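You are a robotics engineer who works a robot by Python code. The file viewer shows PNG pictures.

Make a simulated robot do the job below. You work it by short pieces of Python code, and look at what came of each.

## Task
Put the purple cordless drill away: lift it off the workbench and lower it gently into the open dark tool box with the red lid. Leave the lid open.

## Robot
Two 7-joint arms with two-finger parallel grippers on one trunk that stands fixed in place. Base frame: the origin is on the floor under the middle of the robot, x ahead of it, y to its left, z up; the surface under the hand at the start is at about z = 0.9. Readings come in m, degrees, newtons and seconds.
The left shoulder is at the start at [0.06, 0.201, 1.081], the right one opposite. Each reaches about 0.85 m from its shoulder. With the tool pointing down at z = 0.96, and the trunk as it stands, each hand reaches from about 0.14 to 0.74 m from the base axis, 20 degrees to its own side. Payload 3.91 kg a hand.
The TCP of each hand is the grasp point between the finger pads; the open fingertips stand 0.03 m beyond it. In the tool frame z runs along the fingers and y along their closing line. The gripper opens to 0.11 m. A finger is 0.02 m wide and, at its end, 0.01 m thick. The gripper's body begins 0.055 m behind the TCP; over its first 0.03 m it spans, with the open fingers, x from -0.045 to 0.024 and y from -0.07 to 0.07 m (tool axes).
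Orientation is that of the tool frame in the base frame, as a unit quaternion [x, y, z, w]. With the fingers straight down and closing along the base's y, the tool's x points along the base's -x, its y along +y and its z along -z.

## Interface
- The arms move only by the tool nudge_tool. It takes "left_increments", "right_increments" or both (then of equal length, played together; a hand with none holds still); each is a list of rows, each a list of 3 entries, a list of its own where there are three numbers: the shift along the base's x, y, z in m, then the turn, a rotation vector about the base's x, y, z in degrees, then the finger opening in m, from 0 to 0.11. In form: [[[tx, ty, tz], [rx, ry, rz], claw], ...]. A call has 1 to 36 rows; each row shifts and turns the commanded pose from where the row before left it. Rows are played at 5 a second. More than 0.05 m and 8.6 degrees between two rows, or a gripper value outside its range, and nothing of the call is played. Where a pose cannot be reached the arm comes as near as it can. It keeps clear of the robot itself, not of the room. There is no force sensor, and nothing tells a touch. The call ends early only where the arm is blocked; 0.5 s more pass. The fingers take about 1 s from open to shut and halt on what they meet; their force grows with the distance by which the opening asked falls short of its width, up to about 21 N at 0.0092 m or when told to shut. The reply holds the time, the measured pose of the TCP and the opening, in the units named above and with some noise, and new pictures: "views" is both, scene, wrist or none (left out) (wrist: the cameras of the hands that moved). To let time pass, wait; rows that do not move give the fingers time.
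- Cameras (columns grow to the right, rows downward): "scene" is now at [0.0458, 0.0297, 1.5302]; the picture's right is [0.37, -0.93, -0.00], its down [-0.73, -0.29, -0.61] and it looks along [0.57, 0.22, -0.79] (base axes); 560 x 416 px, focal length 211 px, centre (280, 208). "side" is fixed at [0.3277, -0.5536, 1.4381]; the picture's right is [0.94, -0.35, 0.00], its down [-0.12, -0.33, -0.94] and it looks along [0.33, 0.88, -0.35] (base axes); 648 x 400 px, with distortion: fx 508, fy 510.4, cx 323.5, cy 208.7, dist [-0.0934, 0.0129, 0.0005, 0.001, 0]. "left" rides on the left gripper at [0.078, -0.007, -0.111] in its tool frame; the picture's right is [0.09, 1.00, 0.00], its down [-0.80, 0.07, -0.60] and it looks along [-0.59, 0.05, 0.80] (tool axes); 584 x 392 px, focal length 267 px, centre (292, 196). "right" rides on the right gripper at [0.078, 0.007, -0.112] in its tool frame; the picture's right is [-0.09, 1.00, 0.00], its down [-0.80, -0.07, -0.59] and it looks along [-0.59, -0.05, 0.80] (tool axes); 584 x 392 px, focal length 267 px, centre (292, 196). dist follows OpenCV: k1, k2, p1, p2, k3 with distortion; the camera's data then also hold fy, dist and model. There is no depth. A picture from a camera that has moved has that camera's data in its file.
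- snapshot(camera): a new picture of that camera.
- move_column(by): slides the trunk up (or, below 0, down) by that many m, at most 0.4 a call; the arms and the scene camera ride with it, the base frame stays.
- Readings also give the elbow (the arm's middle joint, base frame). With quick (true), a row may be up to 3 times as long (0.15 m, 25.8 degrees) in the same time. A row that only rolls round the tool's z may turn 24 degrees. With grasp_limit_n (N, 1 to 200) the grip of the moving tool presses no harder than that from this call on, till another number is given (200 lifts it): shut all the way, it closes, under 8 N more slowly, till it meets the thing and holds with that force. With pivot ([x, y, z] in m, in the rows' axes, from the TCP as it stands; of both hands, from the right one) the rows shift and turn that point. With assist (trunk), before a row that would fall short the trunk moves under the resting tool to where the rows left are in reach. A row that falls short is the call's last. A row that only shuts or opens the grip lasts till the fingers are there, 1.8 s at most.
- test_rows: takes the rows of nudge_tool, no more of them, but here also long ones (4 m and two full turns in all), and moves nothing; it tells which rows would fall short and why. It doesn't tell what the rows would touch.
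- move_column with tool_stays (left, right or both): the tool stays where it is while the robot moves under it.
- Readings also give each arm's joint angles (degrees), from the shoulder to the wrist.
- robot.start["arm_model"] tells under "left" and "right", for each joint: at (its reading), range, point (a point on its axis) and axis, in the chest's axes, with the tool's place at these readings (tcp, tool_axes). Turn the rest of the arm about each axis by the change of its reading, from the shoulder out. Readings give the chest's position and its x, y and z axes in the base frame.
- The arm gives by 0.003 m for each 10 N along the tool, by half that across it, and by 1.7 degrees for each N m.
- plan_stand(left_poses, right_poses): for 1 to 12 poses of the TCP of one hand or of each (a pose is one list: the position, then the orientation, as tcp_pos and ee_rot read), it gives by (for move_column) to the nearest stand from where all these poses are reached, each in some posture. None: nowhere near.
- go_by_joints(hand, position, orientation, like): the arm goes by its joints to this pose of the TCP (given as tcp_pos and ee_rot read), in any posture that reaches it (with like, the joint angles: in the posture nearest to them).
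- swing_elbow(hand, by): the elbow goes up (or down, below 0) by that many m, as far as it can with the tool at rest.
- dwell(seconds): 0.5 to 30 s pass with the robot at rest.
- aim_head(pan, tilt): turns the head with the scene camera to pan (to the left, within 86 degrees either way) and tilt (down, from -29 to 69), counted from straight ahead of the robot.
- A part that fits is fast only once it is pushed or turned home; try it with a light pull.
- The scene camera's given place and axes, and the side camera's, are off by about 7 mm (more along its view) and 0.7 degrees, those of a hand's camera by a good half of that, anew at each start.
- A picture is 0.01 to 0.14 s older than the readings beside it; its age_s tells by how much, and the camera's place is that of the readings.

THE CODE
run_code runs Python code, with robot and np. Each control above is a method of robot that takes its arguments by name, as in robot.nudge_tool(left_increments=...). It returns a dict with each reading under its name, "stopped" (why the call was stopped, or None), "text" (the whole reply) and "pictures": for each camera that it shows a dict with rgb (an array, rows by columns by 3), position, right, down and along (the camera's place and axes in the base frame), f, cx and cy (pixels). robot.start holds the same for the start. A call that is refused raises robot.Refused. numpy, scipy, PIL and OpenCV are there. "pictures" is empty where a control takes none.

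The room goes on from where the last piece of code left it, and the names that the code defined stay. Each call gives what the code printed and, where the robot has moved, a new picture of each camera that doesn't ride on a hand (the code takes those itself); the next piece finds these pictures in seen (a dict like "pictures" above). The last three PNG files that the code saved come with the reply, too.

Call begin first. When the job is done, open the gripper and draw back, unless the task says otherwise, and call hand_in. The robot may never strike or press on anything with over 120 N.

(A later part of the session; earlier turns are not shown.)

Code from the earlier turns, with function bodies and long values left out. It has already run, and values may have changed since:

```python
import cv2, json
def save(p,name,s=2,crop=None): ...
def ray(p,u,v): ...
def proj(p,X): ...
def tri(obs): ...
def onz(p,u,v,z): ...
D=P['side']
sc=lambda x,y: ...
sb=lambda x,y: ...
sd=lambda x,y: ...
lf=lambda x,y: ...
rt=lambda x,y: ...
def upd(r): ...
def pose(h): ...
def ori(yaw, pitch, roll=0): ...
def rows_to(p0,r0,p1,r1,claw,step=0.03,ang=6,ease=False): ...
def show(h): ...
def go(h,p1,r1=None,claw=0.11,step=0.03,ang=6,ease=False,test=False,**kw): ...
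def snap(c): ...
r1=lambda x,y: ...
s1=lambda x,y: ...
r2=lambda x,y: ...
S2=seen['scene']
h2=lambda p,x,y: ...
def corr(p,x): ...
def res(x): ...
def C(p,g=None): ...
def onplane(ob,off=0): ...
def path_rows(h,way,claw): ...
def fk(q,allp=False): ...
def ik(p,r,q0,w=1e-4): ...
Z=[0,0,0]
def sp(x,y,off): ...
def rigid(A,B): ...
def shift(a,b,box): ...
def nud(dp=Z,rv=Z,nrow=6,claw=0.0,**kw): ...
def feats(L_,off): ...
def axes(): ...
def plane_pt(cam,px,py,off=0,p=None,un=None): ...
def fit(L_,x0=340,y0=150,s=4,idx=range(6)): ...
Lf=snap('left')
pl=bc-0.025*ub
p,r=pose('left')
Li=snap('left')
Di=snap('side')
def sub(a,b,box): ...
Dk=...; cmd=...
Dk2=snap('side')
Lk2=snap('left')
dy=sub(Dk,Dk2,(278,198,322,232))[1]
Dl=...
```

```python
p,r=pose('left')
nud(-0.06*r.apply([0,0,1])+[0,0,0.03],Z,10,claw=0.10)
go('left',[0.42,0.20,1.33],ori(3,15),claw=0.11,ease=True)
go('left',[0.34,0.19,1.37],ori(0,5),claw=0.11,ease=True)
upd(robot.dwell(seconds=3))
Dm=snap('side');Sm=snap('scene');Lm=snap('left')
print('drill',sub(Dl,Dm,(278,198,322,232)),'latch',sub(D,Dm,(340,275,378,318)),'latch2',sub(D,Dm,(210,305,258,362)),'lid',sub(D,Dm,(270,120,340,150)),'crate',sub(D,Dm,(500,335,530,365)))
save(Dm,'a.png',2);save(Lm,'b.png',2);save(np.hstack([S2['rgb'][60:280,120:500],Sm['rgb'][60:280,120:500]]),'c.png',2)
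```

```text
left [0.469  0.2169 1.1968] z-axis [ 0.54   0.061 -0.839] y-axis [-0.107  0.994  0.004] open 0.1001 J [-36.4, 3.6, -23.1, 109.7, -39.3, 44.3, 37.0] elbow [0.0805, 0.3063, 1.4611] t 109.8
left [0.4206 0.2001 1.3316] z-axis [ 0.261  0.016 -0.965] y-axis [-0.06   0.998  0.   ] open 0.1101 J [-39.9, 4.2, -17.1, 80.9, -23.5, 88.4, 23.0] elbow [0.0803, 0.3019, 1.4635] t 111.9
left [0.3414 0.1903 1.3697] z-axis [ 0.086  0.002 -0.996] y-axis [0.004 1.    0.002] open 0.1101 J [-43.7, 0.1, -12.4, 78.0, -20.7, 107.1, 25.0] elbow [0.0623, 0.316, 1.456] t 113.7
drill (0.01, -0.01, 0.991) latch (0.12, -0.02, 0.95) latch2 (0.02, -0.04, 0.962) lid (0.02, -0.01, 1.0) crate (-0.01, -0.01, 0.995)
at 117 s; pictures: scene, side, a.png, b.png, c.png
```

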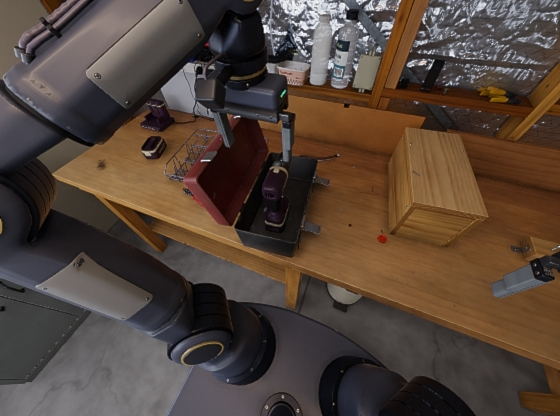

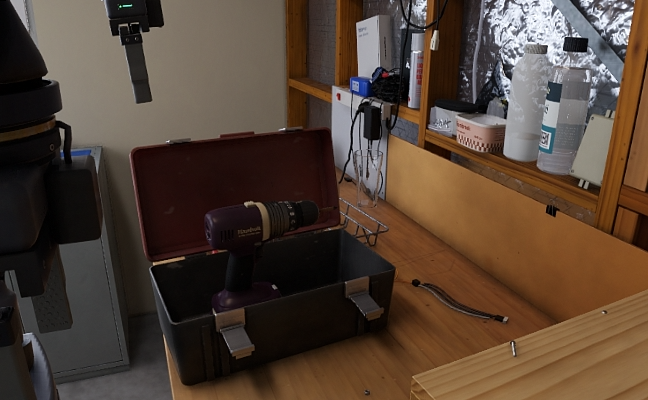

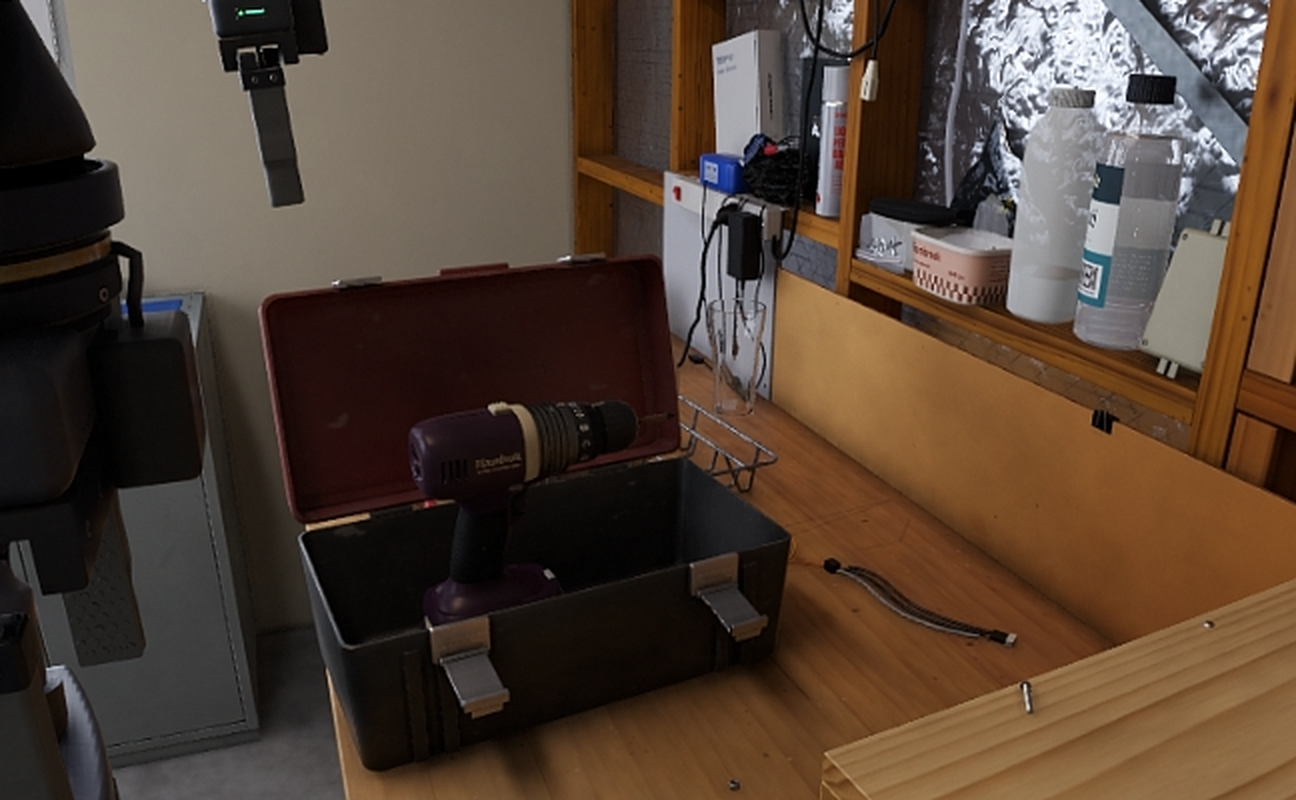

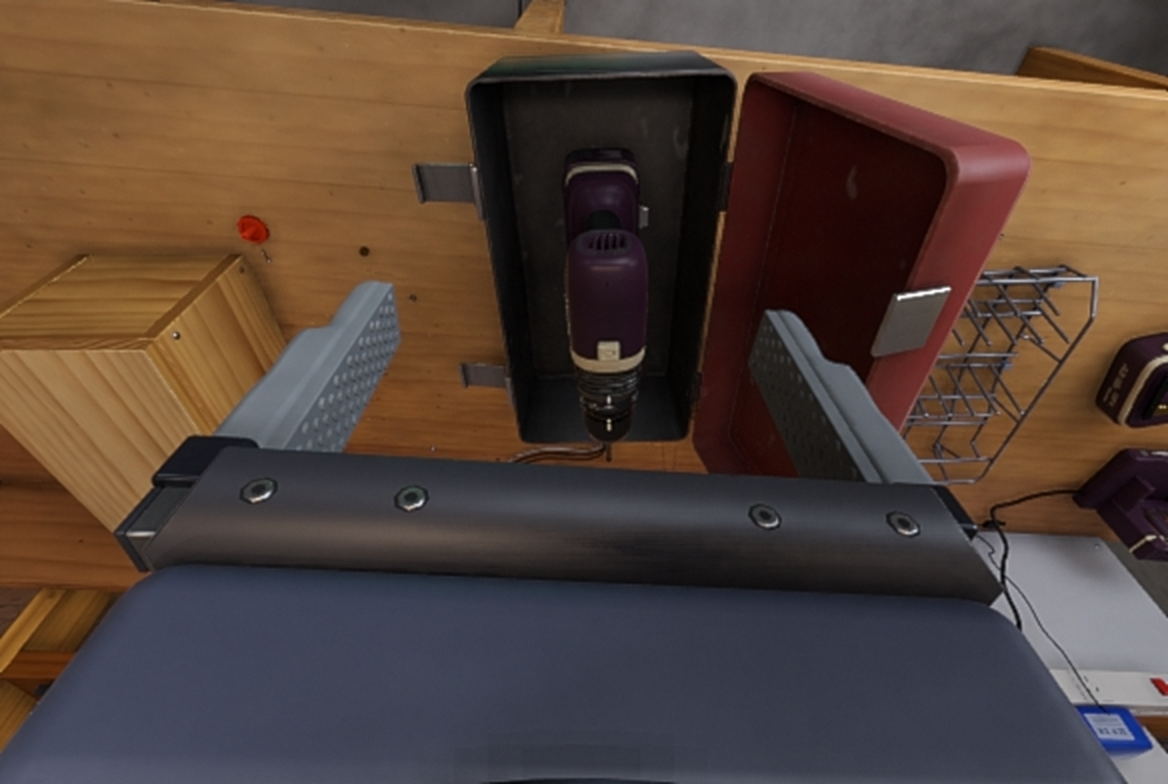

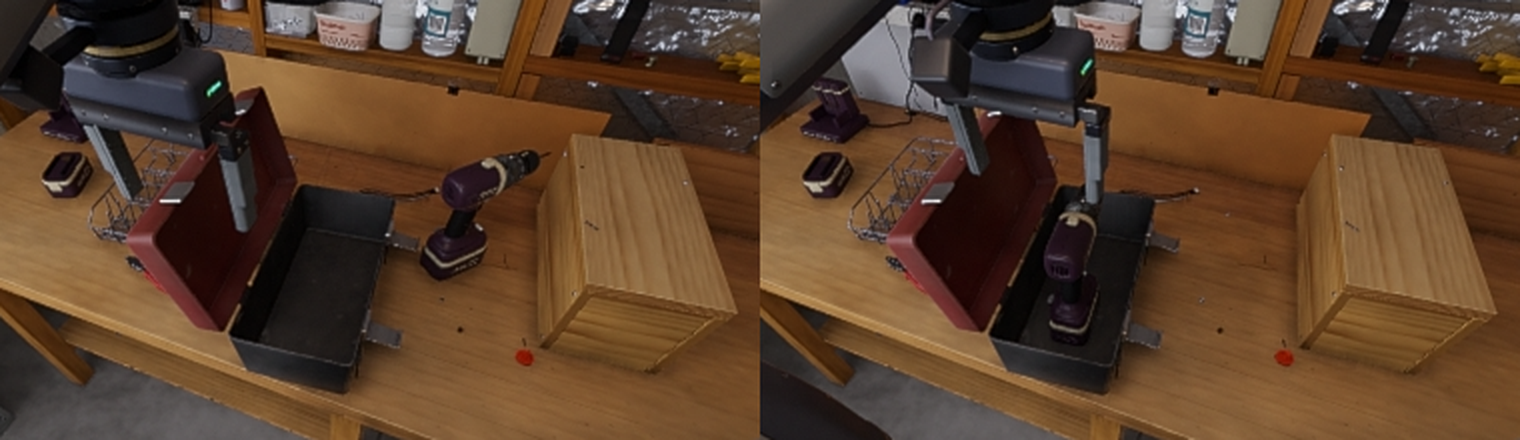

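Request:
hand_in()

```text
Handed in.
```

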